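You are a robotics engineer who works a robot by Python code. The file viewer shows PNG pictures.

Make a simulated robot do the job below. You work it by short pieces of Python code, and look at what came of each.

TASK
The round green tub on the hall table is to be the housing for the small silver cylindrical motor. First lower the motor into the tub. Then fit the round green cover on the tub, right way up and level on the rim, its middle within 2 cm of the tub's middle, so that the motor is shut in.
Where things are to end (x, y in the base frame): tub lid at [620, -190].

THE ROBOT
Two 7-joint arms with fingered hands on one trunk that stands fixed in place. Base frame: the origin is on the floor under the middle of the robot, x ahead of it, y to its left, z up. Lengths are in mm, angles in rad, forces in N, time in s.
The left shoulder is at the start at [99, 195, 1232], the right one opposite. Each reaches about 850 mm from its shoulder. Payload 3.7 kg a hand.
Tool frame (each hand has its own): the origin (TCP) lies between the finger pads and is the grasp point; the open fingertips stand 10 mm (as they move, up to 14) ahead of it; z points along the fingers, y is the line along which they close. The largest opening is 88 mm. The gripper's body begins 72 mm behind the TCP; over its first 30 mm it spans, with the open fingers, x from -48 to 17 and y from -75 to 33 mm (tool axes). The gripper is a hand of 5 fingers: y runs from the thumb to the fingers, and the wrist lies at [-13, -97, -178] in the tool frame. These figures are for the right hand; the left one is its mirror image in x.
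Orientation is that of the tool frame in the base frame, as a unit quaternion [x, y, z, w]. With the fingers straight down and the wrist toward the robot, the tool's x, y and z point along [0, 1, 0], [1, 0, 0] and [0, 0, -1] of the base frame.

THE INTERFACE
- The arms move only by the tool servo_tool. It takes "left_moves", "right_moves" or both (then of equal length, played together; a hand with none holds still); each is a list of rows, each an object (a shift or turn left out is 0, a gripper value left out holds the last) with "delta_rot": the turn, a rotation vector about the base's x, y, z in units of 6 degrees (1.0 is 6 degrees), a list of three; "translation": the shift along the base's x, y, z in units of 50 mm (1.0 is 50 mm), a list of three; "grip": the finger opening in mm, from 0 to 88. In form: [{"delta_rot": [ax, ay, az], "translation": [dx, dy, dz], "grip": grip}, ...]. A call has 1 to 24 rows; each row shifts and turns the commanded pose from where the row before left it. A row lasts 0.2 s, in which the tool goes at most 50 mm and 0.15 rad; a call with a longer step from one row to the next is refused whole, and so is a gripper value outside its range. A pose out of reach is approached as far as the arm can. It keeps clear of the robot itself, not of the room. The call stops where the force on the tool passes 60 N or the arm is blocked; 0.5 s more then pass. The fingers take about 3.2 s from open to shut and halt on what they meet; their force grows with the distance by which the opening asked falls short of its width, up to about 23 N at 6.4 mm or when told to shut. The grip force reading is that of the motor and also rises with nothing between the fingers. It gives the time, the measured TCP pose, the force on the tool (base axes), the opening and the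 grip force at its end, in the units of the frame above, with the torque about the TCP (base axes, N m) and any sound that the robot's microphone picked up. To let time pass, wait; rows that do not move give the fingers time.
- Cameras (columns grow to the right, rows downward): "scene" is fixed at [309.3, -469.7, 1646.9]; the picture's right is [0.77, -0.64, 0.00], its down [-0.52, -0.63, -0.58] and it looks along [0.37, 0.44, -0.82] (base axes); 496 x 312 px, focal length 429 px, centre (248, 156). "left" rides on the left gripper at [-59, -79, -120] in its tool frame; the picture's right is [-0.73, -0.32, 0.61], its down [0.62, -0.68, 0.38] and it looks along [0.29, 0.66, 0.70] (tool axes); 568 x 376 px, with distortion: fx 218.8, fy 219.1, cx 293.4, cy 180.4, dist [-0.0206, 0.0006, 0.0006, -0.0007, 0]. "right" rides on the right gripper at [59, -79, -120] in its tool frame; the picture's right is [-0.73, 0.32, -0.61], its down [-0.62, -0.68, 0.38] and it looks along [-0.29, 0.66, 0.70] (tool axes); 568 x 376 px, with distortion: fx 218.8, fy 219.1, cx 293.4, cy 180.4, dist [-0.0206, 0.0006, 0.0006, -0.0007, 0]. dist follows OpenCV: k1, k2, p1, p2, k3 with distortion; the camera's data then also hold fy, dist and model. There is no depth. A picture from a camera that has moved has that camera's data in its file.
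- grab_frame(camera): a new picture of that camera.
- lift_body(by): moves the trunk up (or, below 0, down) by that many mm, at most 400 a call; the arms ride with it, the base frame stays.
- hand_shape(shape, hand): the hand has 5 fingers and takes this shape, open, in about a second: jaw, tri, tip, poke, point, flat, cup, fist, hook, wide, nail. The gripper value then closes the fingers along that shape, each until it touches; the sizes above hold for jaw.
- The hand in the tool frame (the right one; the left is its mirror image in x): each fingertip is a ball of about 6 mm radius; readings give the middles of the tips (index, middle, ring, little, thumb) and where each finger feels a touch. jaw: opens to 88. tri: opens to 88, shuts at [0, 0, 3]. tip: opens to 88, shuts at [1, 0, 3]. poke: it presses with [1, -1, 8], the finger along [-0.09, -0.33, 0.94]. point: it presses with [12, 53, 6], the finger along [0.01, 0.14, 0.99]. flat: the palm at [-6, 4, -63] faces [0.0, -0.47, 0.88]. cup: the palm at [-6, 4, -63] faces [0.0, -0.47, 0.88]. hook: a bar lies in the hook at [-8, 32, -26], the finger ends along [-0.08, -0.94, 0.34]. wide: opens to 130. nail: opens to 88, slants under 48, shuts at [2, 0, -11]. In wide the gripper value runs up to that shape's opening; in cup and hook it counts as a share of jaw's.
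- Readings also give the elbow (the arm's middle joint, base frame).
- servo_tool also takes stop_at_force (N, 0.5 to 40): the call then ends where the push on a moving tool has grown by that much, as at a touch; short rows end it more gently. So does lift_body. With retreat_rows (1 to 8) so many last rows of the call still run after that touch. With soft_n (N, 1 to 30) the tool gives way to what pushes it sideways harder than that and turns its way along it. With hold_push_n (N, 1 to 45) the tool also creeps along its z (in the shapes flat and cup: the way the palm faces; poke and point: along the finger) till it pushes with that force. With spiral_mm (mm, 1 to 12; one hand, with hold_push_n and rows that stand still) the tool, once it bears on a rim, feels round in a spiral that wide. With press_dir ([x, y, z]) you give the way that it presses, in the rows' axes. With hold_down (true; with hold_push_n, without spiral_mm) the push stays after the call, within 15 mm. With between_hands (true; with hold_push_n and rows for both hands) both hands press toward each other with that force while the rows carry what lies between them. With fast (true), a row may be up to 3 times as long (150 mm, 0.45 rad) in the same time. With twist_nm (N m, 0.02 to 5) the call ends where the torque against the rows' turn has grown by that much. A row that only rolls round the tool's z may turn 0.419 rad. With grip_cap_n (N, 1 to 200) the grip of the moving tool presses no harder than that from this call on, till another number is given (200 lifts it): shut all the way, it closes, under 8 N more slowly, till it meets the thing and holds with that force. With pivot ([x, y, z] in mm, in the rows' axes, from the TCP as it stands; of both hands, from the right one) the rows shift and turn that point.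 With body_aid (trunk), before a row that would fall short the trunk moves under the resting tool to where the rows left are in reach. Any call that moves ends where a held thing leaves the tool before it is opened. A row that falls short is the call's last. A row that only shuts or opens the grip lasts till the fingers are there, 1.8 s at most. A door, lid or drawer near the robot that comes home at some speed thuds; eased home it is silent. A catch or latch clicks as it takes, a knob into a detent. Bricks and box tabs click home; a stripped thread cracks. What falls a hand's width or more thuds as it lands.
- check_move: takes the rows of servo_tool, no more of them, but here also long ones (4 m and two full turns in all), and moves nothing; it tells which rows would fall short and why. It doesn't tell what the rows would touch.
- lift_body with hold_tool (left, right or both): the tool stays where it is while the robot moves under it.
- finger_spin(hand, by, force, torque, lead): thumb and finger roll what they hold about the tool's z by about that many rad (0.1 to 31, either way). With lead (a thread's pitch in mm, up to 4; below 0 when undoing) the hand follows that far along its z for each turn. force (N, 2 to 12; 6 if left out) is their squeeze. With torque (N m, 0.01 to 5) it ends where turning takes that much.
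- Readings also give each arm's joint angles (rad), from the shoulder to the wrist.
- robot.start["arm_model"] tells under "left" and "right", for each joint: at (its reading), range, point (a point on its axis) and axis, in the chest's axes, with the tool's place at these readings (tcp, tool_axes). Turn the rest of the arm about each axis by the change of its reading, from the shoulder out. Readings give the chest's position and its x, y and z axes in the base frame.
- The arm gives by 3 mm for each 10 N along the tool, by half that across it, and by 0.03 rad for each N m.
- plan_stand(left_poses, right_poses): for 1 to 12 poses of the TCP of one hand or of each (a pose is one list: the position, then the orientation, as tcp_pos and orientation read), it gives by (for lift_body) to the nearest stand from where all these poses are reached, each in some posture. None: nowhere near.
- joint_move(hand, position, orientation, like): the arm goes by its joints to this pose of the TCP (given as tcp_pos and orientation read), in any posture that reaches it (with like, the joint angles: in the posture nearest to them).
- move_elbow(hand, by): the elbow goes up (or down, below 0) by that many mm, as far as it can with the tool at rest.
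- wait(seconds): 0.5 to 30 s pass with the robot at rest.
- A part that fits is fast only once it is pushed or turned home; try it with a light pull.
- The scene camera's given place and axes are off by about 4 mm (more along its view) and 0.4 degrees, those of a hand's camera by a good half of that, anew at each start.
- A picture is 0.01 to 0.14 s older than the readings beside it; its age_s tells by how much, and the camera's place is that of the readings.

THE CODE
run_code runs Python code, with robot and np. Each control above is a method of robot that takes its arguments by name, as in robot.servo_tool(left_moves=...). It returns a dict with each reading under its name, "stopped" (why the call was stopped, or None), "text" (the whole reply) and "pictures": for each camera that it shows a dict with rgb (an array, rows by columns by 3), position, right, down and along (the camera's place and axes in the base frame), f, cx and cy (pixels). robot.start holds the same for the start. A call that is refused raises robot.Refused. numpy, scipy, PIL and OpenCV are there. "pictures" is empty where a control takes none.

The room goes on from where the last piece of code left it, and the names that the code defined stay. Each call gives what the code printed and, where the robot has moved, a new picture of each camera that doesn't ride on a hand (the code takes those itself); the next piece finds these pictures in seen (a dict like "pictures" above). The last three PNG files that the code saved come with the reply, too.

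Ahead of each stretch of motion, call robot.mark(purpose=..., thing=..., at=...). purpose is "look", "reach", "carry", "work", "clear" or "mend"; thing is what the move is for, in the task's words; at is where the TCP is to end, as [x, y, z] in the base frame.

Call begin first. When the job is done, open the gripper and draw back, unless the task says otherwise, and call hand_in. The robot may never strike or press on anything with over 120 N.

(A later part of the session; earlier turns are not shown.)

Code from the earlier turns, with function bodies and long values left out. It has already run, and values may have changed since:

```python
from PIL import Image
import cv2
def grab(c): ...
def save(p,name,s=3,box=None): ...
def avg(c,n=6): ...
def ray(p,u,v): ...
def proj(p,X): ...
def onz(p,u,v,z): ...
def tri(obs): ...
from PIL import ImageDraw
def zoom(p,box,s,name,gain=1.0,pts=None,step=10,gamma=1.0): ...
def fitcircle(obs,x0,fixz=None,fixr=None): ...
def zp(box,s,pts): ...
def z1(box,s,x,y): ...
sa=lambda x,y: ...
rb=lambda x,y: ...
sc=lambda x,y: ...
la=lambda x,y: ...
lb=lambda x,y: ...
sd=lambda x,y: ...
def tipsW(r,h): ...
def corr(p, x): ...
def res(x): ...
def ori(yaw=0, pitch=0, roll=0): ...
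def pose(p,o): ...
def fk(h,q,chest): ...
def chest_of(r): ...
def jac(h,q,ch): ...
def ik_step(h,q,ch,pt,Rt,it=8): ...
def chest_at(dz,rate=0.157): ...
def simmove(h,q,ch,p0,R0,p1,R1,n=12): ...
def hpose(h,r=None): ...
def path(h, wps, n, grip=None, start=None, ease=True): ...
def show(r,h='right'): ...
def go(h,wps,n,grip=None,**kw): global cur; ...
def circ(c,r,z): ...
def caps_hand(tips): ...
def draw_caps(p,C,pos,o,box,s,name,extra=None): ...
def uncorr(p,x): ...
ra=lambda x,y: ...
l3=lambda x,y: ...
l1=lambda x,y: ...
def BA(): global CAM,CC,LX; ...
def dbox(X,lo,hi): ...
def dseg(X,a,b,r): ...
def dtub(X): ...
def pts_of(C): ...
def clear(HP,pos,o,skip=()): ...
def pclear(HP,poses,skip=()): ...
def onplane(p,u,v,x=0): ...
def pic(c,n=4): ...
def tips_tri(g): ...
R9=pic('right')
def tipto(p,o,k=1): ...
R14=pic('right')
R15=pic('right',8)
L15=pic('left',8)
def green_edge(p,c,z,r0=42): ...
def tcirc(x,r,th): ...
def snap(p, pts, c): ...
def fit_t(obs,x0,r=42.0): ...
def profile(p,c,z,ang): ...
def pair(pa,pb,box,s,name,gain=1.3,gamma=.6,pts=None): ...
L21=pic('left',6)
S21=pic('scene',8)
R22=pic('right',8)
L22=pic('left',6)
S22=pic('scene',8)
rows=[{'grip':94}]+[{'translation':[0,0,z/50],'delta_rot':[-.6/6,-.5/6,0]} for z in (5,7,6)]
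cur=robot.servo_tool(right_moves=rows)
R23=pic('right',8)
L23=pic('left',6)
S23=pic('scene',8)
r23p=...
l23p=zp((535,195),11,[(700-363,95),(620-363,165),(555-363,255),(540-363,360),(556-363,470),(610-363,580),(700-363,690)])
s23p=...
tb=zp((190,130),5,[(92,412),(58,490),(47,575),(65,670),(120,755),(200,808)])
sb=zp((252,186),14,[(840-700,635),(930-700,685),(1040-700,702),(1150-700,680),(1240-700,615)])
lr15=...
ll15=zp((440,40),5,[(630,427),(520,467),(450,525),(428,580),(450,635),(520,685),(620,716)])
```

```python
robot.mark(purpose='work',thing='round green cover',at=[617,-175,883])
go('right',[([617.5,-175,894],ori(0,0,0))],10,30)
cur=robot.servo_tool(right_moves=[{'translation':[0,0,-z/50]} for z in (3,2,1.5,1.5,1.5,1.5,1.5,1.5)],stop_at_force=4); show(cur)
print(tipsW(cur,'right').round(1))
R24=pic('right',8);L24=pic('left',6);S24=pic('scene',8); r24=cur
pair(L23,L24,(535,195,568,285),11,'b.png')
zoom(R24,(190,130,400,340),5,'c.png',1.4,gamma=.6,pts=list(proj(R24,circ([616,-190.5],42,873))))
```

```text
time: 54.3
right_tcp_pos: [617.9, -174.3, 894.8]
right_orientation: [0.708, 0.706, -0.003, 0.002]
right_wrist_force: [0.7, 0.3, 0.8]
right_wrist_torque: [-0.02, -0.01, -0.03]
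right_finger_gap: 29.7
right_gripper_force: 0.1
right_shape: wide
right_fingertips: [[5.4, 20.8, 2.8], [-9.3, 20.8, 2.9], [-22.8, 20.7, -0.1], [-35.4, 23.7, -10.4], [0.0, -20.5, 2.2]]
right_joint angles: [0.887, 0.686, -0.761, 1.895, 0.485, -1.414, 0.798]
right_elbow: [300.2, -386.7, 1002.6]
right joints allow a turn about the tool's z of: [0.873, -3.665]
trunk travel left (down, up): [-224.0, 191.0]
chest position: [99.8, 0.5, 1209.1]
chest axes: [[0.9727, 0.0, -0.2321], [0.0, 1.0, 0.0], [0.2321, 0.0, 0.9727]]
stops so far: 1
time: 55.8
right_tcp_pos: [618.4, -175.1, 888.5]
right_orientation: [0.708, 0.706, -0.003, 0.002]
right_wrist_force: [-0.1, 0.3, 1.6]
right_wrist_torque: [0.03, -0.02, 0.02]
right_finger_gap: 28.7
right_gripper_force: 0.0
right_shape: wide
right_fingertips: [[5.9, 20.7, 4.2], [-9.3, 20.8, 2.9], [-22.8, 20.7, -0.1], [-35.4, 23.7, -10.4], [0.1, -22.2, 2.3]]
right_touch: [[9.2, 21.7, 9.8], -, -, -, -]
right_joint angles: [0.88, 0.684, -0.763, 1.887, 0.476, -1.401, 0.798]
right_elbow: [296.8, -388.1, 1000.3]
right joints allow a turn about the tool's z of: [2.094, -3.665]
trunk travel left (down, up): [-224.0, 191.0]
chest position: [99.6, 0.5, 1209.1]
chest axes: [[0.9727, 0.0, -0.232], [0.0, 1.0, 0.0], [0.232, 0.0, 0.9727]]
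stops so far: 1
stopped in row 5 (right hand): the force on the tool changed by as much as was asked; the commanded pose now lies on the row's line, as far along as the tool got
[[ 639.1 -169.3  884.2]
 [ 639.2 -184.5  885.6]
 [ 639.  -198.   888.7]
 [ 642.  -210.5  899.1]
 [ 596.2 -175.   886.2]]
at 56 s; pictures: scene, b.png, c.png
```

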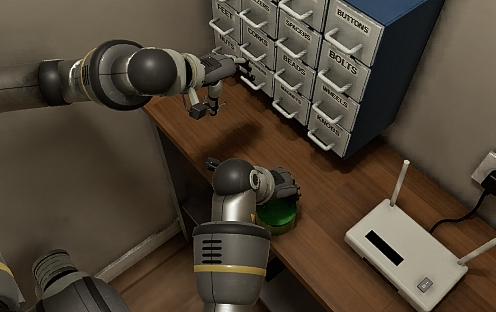

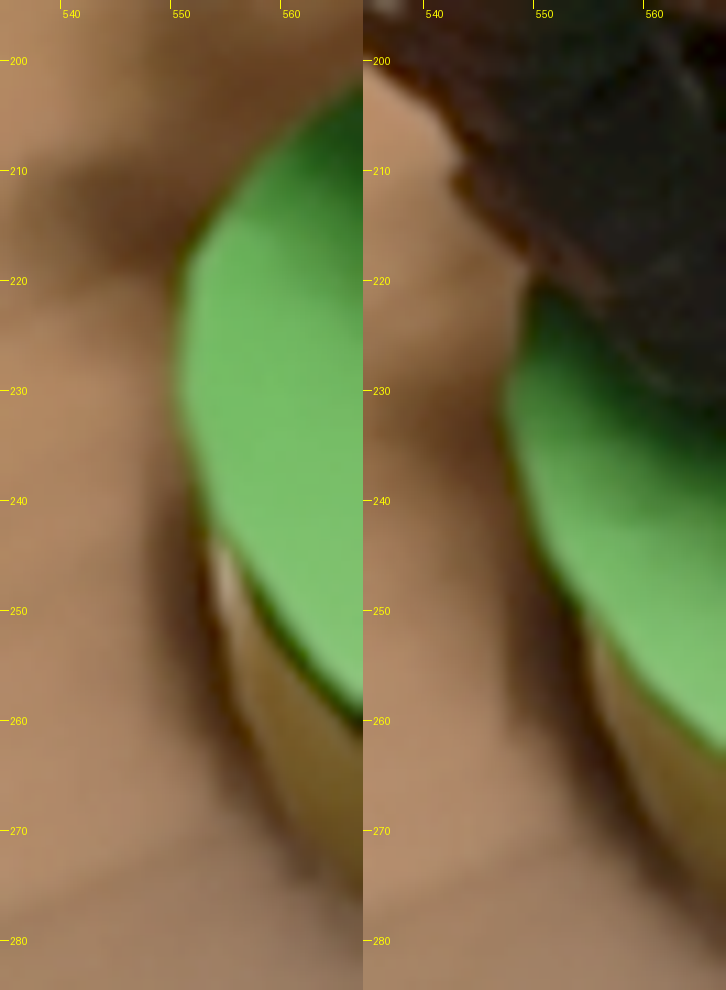

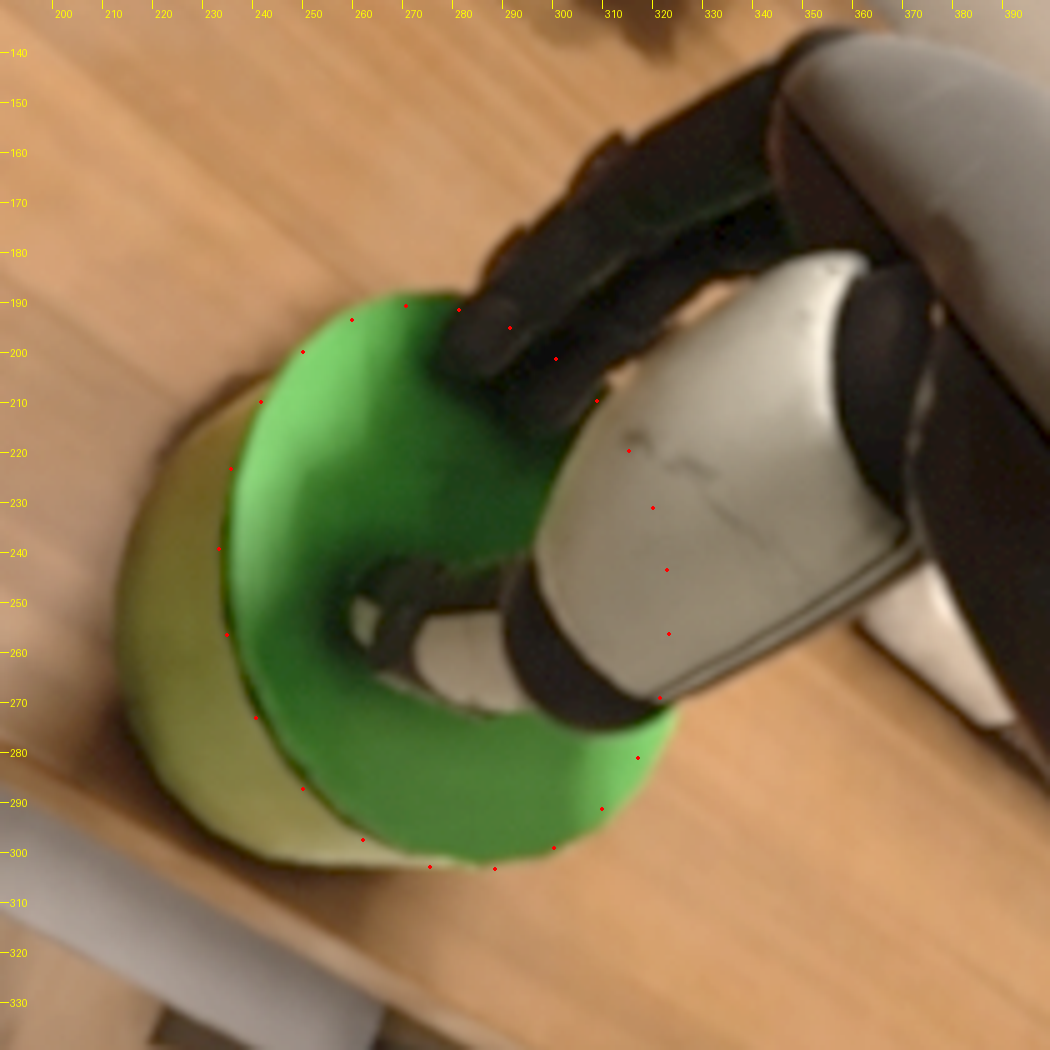

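```python
r24p=zp((190,130),5,[(410,292),(340,314),(275,380),(240,470),(233,560),(248,665),(295,770),(375,838),(490,864),(580,835),(645,775),(675,720)])
l24p=zp((535,195),11,[(522-363,310),(505-363,400),(520-363,500),(570-363,600),(640-363,685),(710-363,742)])
print(fit_t([(R24,r24p),(L24,l24p)],[617,-190,877,0,0]),fit_t([(R24,r24p)],[617,-190,877,0,0]))
tb=zp((190,130),5,[(165,462),(125,545),(115,640),(140,740),(200,825),(280,862)])
print('tub base',fitcircle([(R24,tb)],[620,-190,831,41],fixz=831.5,fixr=41)[0])
pair(S23,S24,(252,186,302,238),14,'a.png')
zoom(R24,(205,180,335,315),8,'c.png',1.5,gamma=.55)
```

```text
(array([ 616.1, -188.8,  880.4,    1.9,   -1. ]), np.float64(0.57)) (array([ 616.2, -189.5,  879.4,    2. ,   -1.1]), np.float64(0.3))
tub base [ 615.1 -190.9  831.    41. ]
at 56 s; pictures: a.png, c.png
```

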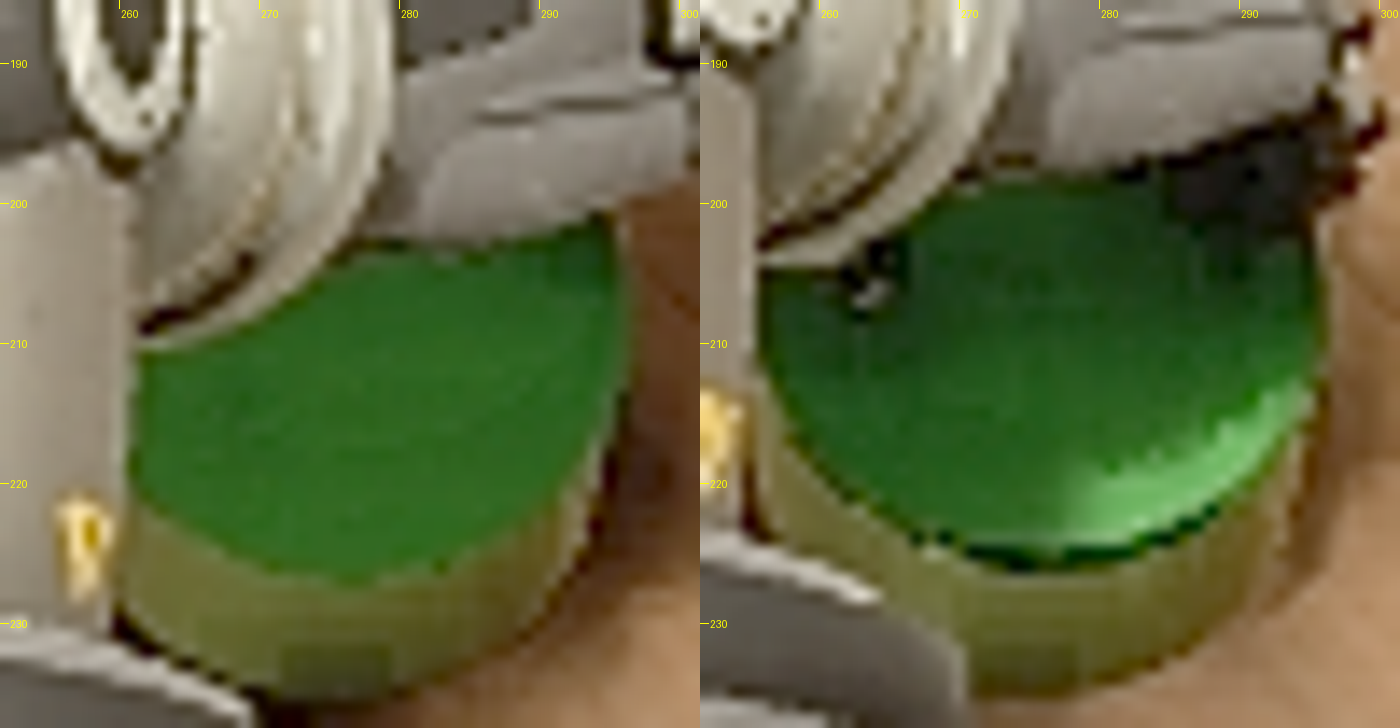

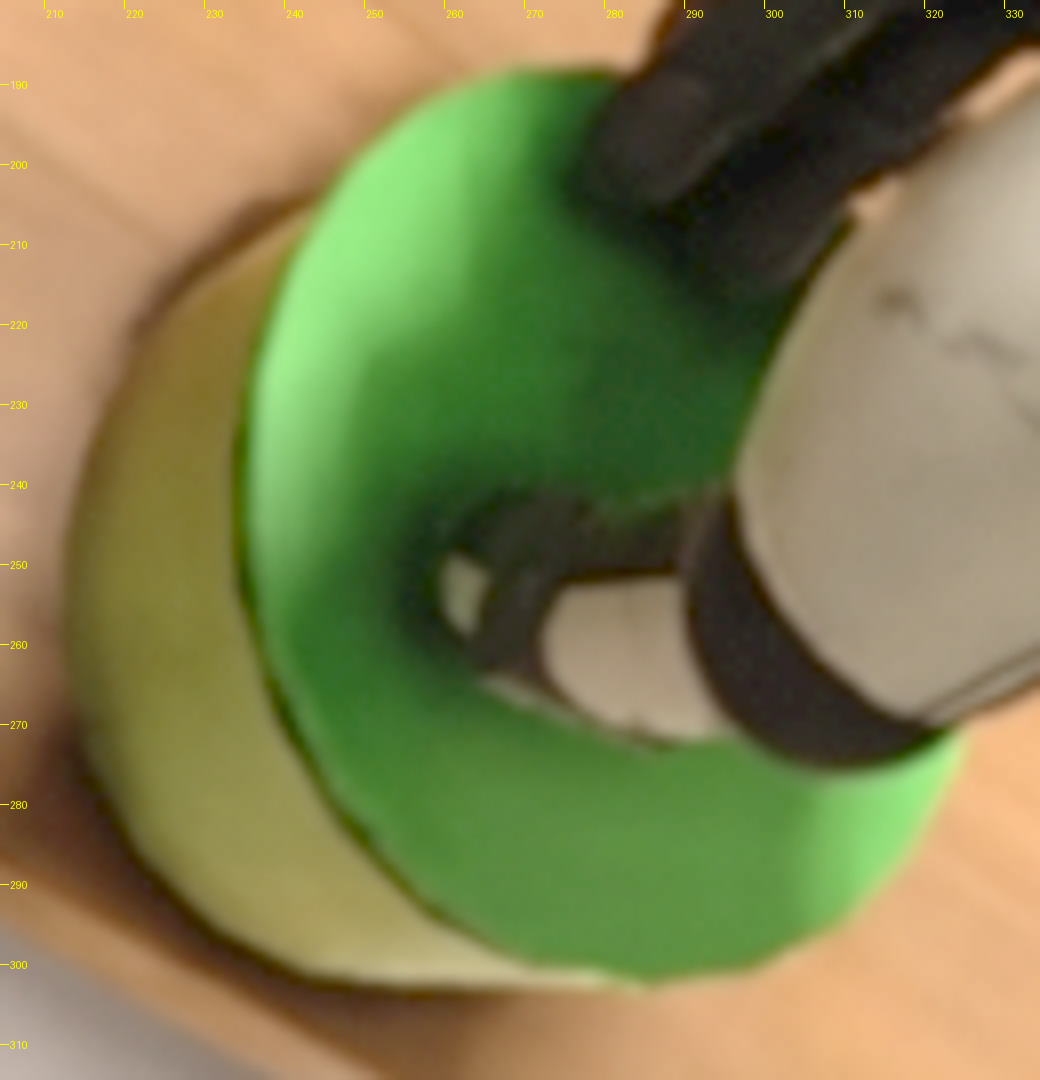

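```python
def sideview(p,c,name=None,zc=860,W=55,H=70,s=8,gain=1.4):
    # re-sample so that columns are vertical planes through the camera; x in mm at the tub's axis
    o=p['position']; d=np.r_[c,zc]-o; D=np.linalg.norm(d[:2]); az0=np.arctan2(d[1],d[0])
    lat=np.arange(-W,W,1/s); rng=np.arange(H,-H,-1/s)
    az=az0-np.arcsin(np.clip(lat/D,-1,1)); A,Rg=np.meshgrid(az,D+rng)
    X=np.stack([o[0]+Rg*np.cos(A),o[1]+Rg*np.sin(A),0*A+zc],-1); uv=proj(p,X.reshape(-1,3)).reshape(*A.shape,2).astype(np.float32)
    im=cv2.remap(p['rgb'],uv[...,0],uv[...,1],cv2.INTER_CUBIC); im=np.clip((im/255.)**.6*255*gain,0,255).astype(np.uint8)
    im=Image.fromarray(im); dr=ImageDraw.Draw(im)
    for l in (-46,-44,-42,-40,-38,38,40,42,44,46):
        x=(l+W)*s
        for y in range(0,im.height,12): dr.point((x,y),fill='red' if abs(l)==42 else 'blue'); dr.point((x,y+1),fill='red' if abs(l)==42 else 'blue')
    dr.text((5,5),'right = %s'%np.round([np.sin(az0),-np.cos(az0)],2),fill='white')
    if name: im.save(name)
    return im
sideview(R24,np.array([615.4,-190.5]),'a.png',s=9,H=60); sideview(S24,np.array([615.4,-190.5]),'b.png',s=9,H=60); sideview(R23,np.array([615.4,-190.5]),'c.png',s=9,H=60)
```

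```text
at 56 s; pictures: a.png, b.png, c.png
```

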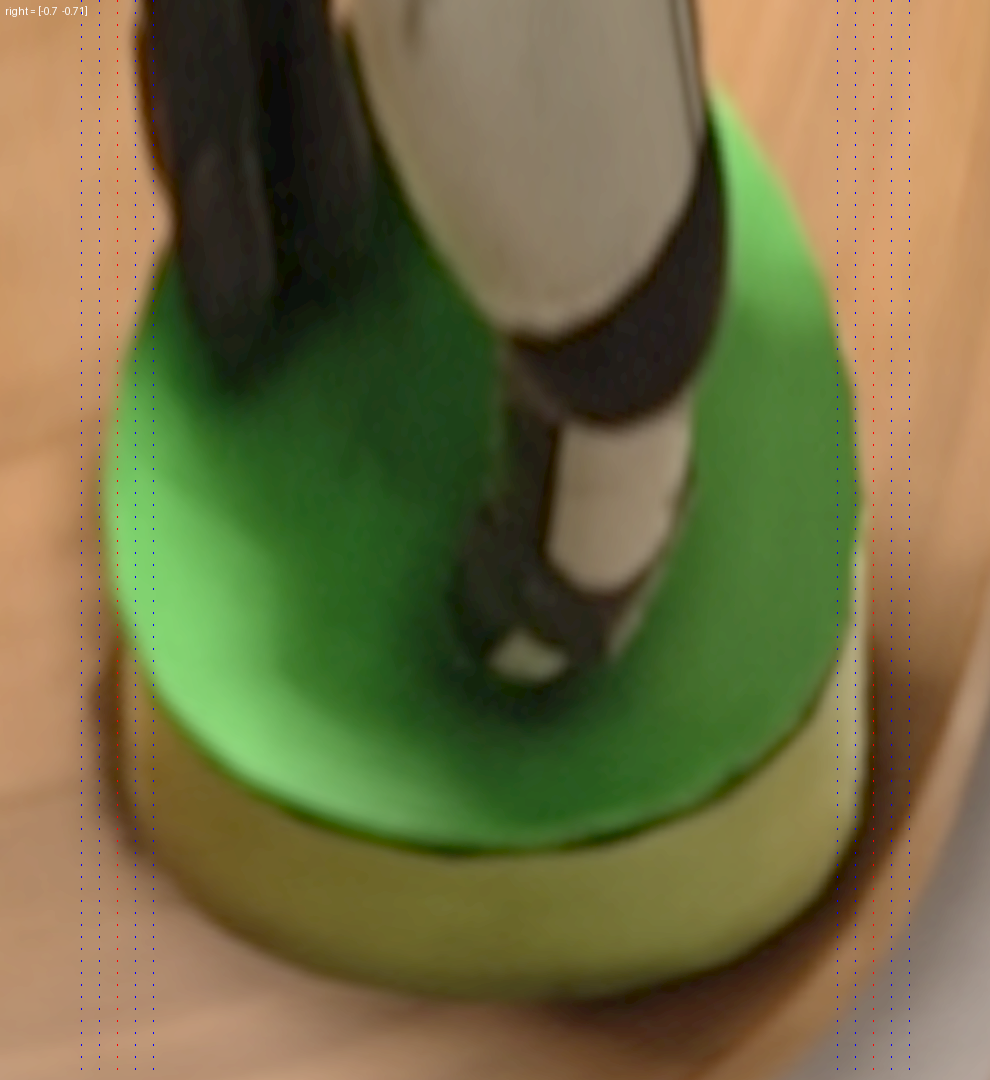

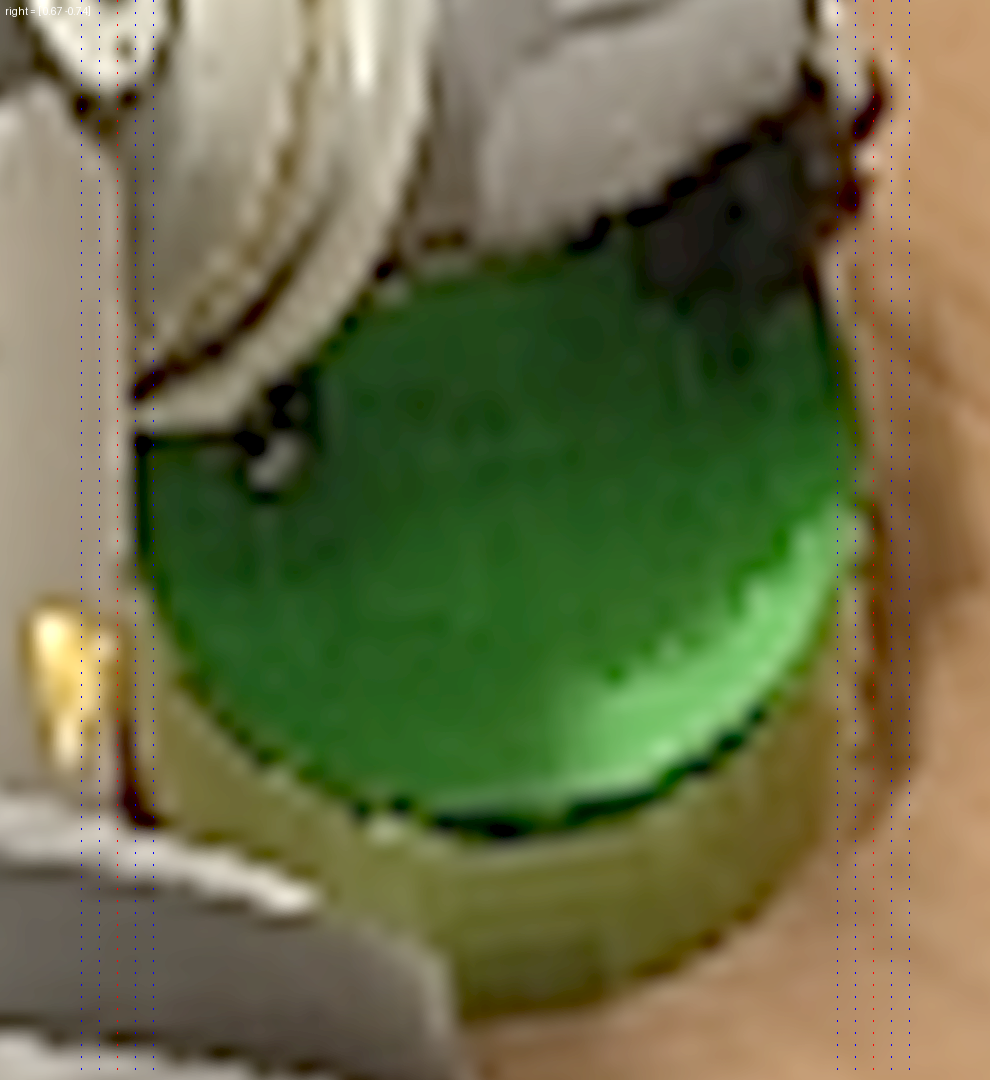

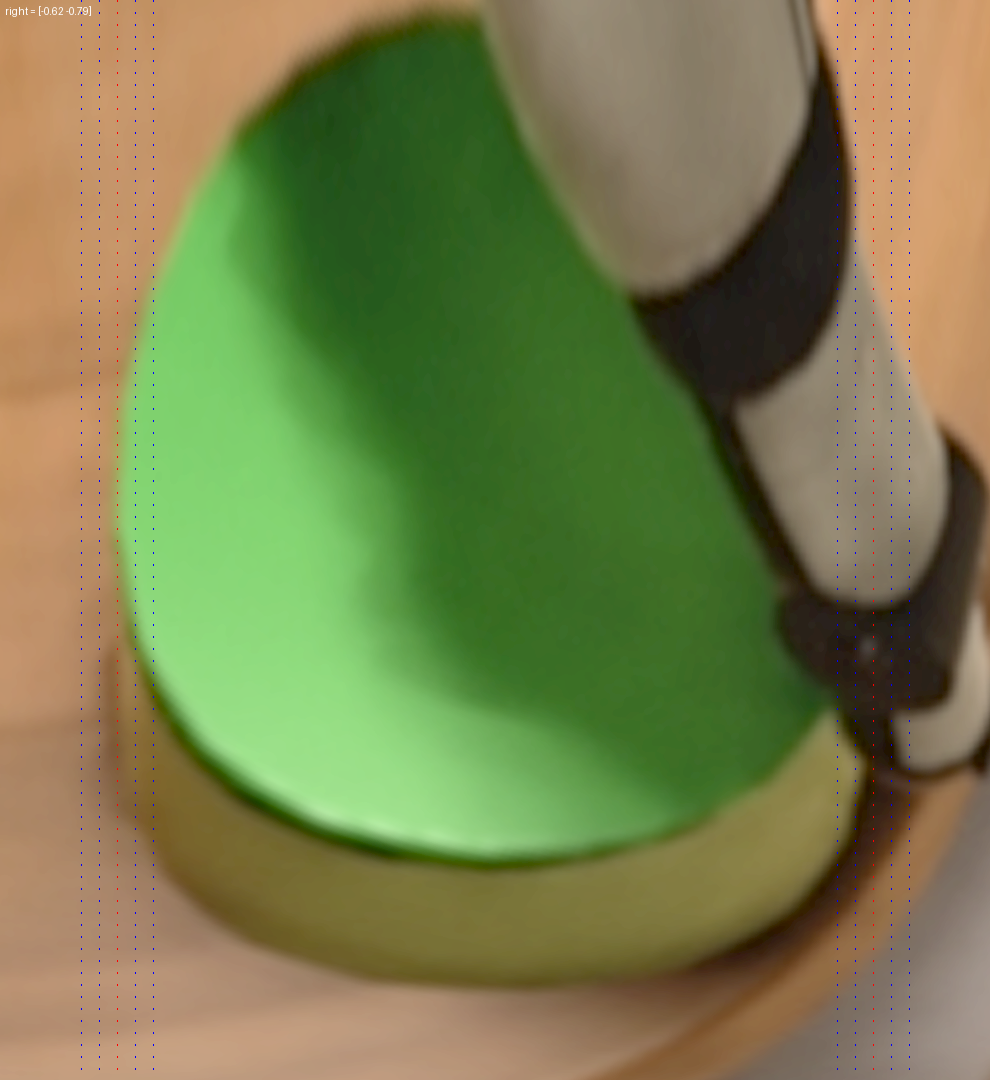

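```python
rows=[{'translation':[-.4/50,-.4/50,0]} for _ in range(6)]+[{},{}]
cur=robot.servo_tool(right_moves=rows,hold_push_n=3,press_dir=[0,0,-1]); show(cur)
print(tipsW(cur,'right').round(1))
R25=pic('right',8);L25=pic('left',6);S25=pic('scene',8); r25=cur
sideview(R25,np.array([615.4,-190.5]),'a.png',s=9,H=60)
pair(S24,S25,(252,186,302,238),14,'b.png')
zoom(R25,(190,130,400,340),5,'c.png',1.4,gamma=.6,pts=list(proj(R25,circ([615.4,-190.5],42,873))))
```

```text
time: 57.7
right_tcp_pos: [615.8, -176.4, 890.0]
right_orientation: [0.708, 0.706, -0.002, 0.003]
right_wrist_force: [0.8, 0.1, 3.3]
right_mean force: [0.6, -0.56, 3.71]
right_wrist_torque: [0.04, -0.02, -0.01]
right_finger_gap: 28.8
right_gripper_force: 0.0
right_shape: wide
right_fingertips: [[5.9, 20.7, 4.2], [-9.3, 20.8, 2.9], [-22.8, 20.7, -0.1], [-35.4, 23.7, -10.4], [-0.1, -22.2, 3.1]]
right_touch: [[9.8, 22.5, 10.7], -, -, -, [3.1, -25.6, 9.8]]
right_joint angles: [0.871, 0.693, -0.759, 1.895, 0.478, -1.396, 0.799]
right_elbow: [296.5, -393.2, 1000.7]
right joints allow a turn about the tool's z of: [2.094, -3.665]
trunk travel left (down, up): [-224.0, 191.0]
chest position: [99.5, 0.6, 1209.2]
chest axes: [[0.9728, 0.0, -0.2317], [0.0, 1.0, -0.0001], [0.2317, 0.0001, 0.9728]]
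stops so far: 1
[[ 636.5 -170.6  885.8]
 [ 636.6 -185.8  887.2]
 [ 636.4 -199.3  890.3]
 [ 639.4 -211.8  900.7]
 [ 593.6 -176.5  886.9]]
at 58 s; pictures: scene, a.png, b.png, c.png
```

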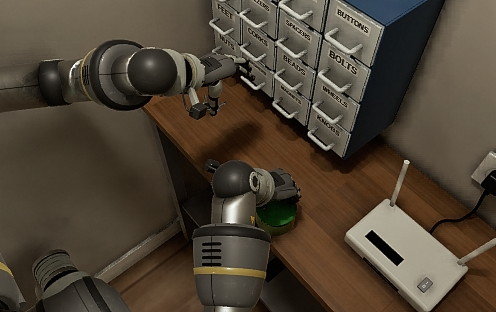

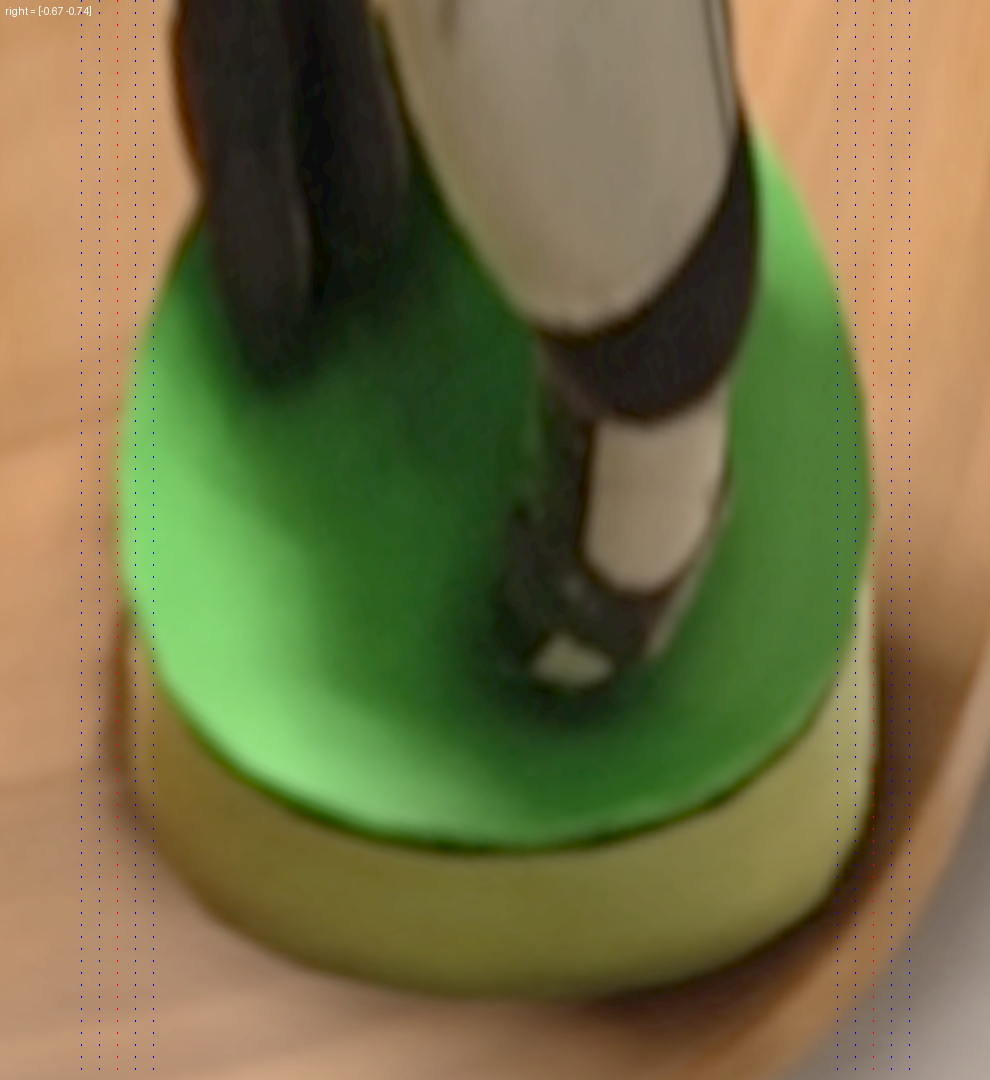

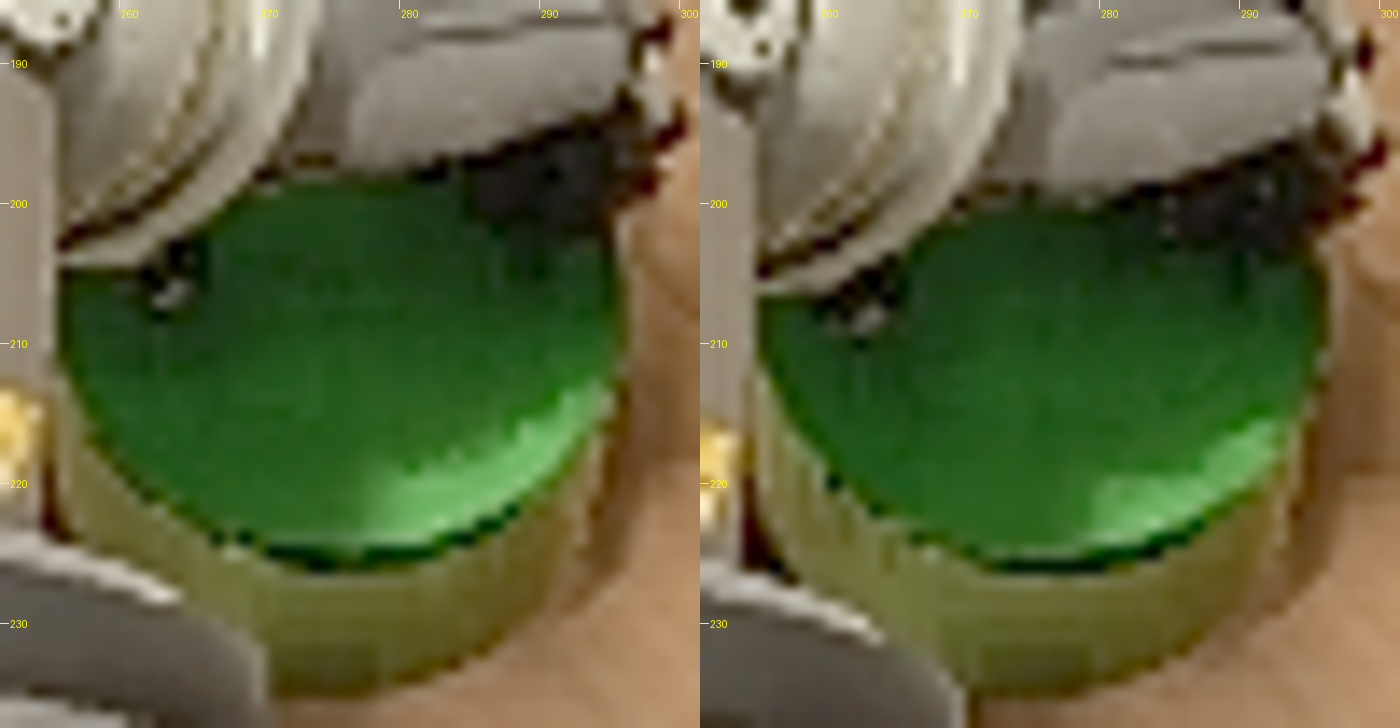

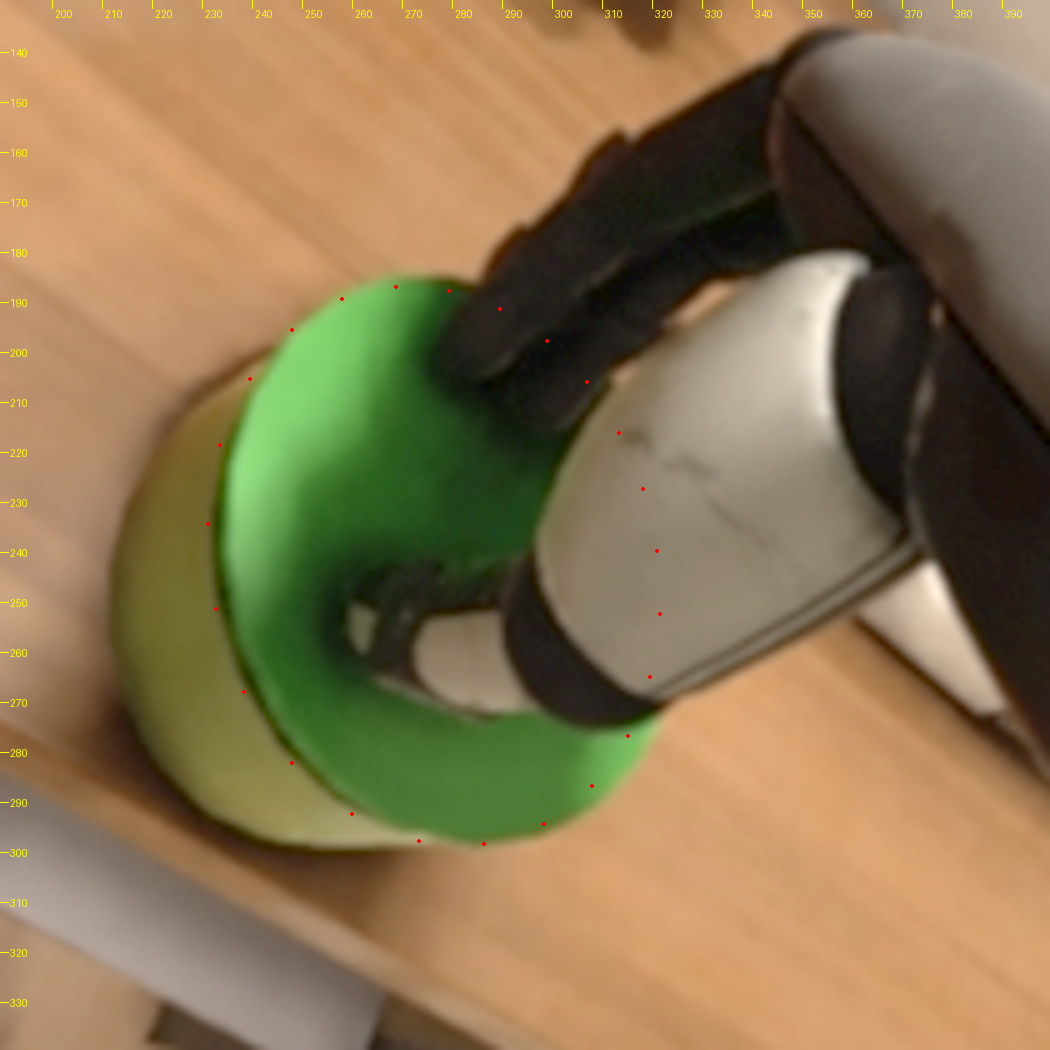

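```python
rows=[{'translation':[-.15/50,-.5/50,0]} for _ in range(6)]+[{},{},{}]
cur=robot.servo_tool(right_moves=rows,hold_push_n=15,press_dir=[0,0,-1]); show(cur)
print(tipsW(cur,'right').round(1))
R26=pic('right',8);L26=pic('left',6);S26=pic('scene',8); r26=cur
sideview(R26,np.array([615.4,-190.5]),'a.png',s=9,H=60)
pair(S25,S26,(252,186,302,238),14,'b.png')
zoom(R26,(190,130,400,340),5,'c.png',1.4,gamma=.6,pts=list(proj(R26,circ([615.4,-190.5],42,873))))
```

```text
time: 59.7
right_tcp_pos: [616.7, -177.5, 889.0]
right_orientation: [0.708, 0.707, 0.002, 0.001]
right_wrist_force: [0.0, 2.2, 14.3]
right_mean force: [-0.42, 2.48, 14.54]
right_wrist_torque: [0.08, 0.06, 0.0]
right_finger_gap: 30.7
right_gripper_force: 0.0
right_shape: wide
right_fingertips: [[5.4, 21.0, 3.1], [-9.3, 20.8, 2.9], [-22.8, 20.7, -0.1], [-35.4, 23.7, -10.4], [1.2, -20.9, 2.3]]
right_touch: [[8.4, 22.6, 11.0], -, -, -, [4.1, -23.9, 10.5]]
right_joint angles: [0.864, 0.696, -0.754, 1.894, 0.48, -1.384, 0.796]
right_elbow: [292.6, -393.0, 1001.3]
right joints allow a turn about the tool's z of: [1.047, -3.665]
trunk travel left (down, up): [-224.0, 191.0]
chest position: [97.0, 1.1, 1209.3]
chest axes: [[0.973, -0.0001, -0.2309], [0.0, 1.0, -0.0005], [0.2309, 0.0005, 0.973]]
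stops so far: 1
[[ 637.7 -172.1  886. ]
 [ 637.5 -186.8  886.2]
 [ 637.4 -200.3  889.2]
 [ 640.3 -212.9  899.5]
 [ 595.8 -176.3  886.6]]
at 60 s; pictures: scene, a.png, b.png, c.png
```

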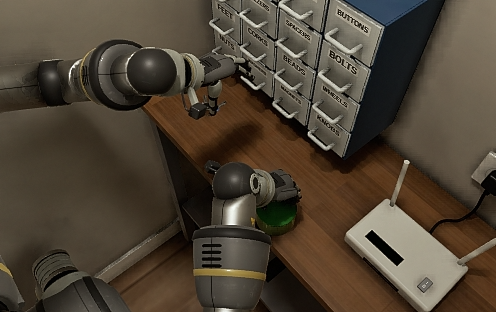

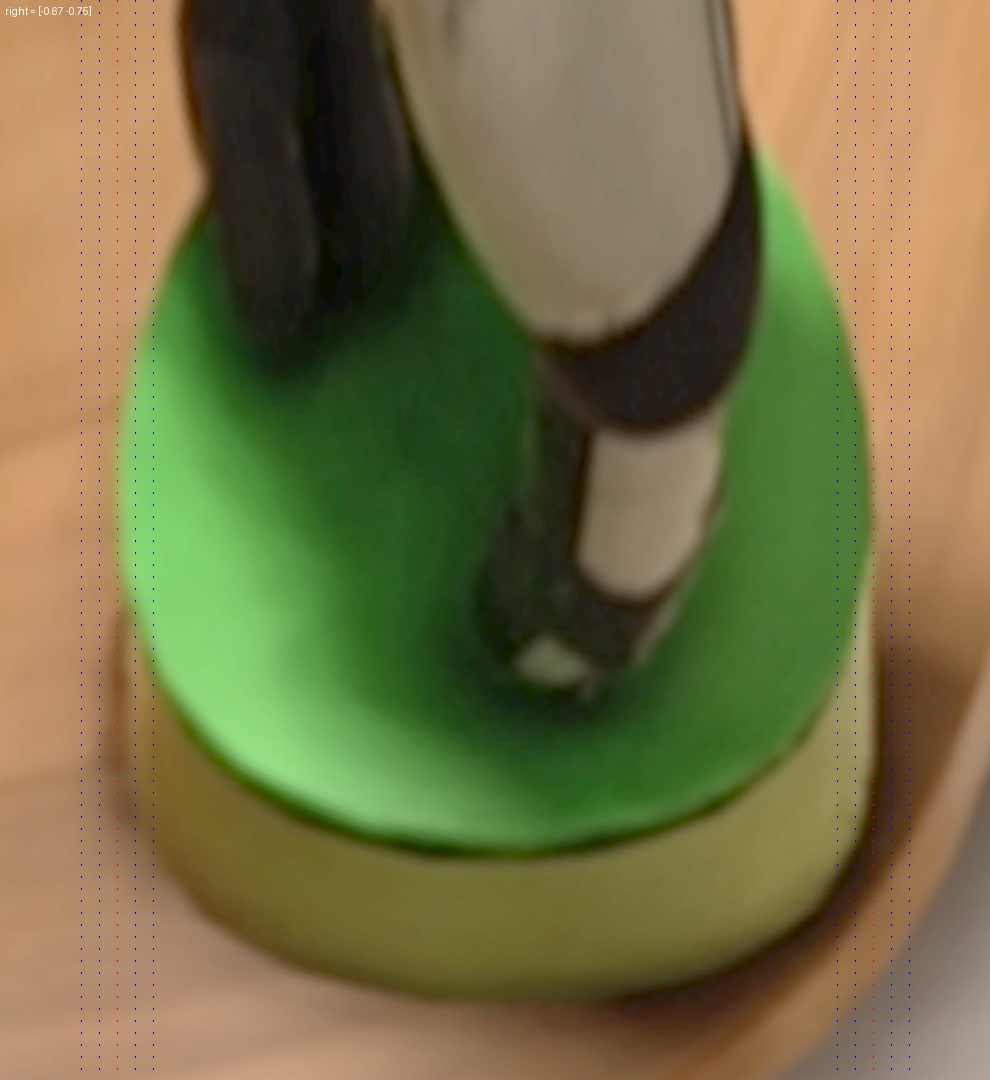

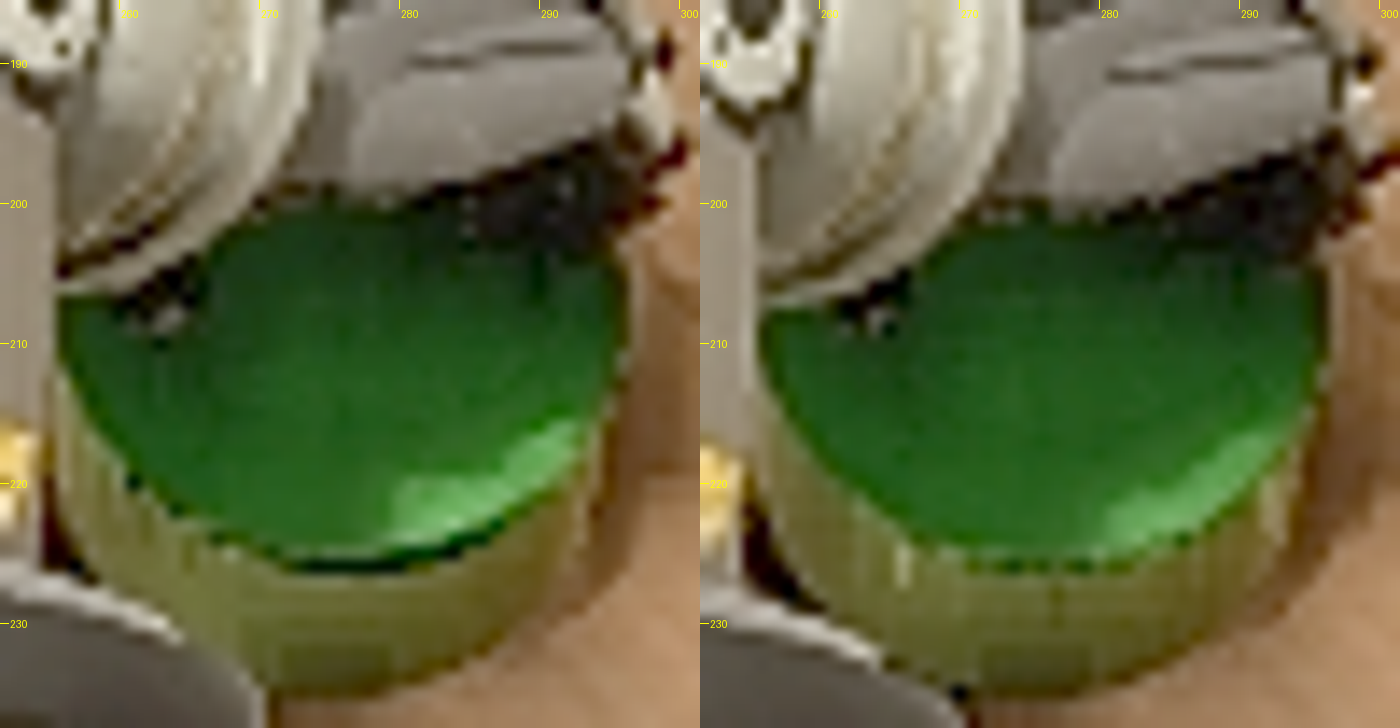

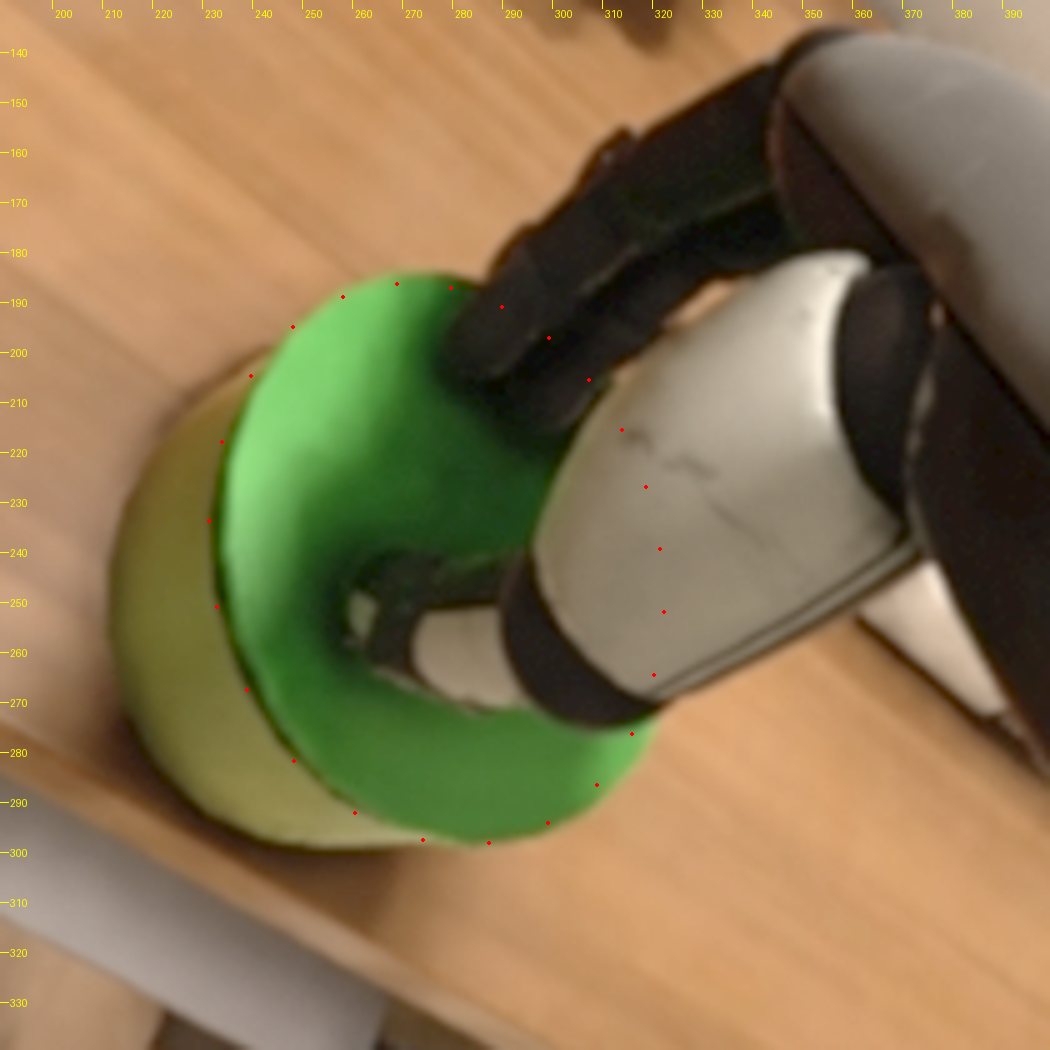

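```python
rows=[{},{}]+[{'translation':[-.3/50,-.55/50,0]} for _ in range(8)]+[{},{}]
cur=robot.servo_tool(right_moves=rows,hold_push_n=4,press_dir=[0,0,-1]); show(cur)
print(tipsW(cur,'right').round(1))
R27=pic('right',8);L27=pic('left',6);S27=pic('scene',8); r27=cur
sideview(R27,np.array([615.4,-190.5]),'a.png',s=9,H=60)
pair(S26,S27,(252,186,302,238),14,'b.png')
zoom(R27,(190,130,400,340),5,'c.png',1.4,gamma=.6,pts=list(proj(R27,circ([615.4,-190.5],42,873))))
```

```text
time: 62.6
right_tcp_pos: [612.6, -184.3, 890.5]
right_orientation: [0.709, 0.705, -0.001, 0.003]
right_wrist_force: [1.3, 1.0, 4.4]
right_mean force: [0.8, 0.09, 4.13]
right_wrist_torque: [0.03, -0.11, 0.01]
right_finger_gap: 30.1
right_gripper_force: 0.0
right_shape: wide
right_fingertips: [[5.7, 21.7, 4.8], [-9.3, 20.8, 2.9], [-22.8, 20.7, -0.1], [-35.4, 23.7, -10.4], [0.1, -22.1, 1.0]]
right_touch: [[8.3, 22.0, 9.4], -, -, -, [3.1, -25.1, 9.9]]
right_joint angles: [0.857, 0.712, -0.747, 1.906, 0.485, -1.386, 0.794]
right_elbow: [292.4, -397.4, 998.4]
right joints allow a turn about the tool's z of: [1.047, -3.665]
trunk travel left (down, up): [-224.0, 191.0]
chest position: [98.5, 0.1, 1209.5]
chest axes: [[0.9728, -0.0001, -0.2317], [0.0, 1.0, -0.0002], [0.2317, 0.0002, 0.9728]]
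stops so far: 1
[[ 634.3 -178.7  885.7]
 [ 633.4 -193.7  887.7]
 [ 633.2 -207.2  890.8]
 [ 636.1 -219.8  901.2]
 [ 590.5 -184.1  889.4]]
at 63 s; pictures: scene, a.png, b.png, c.png
```

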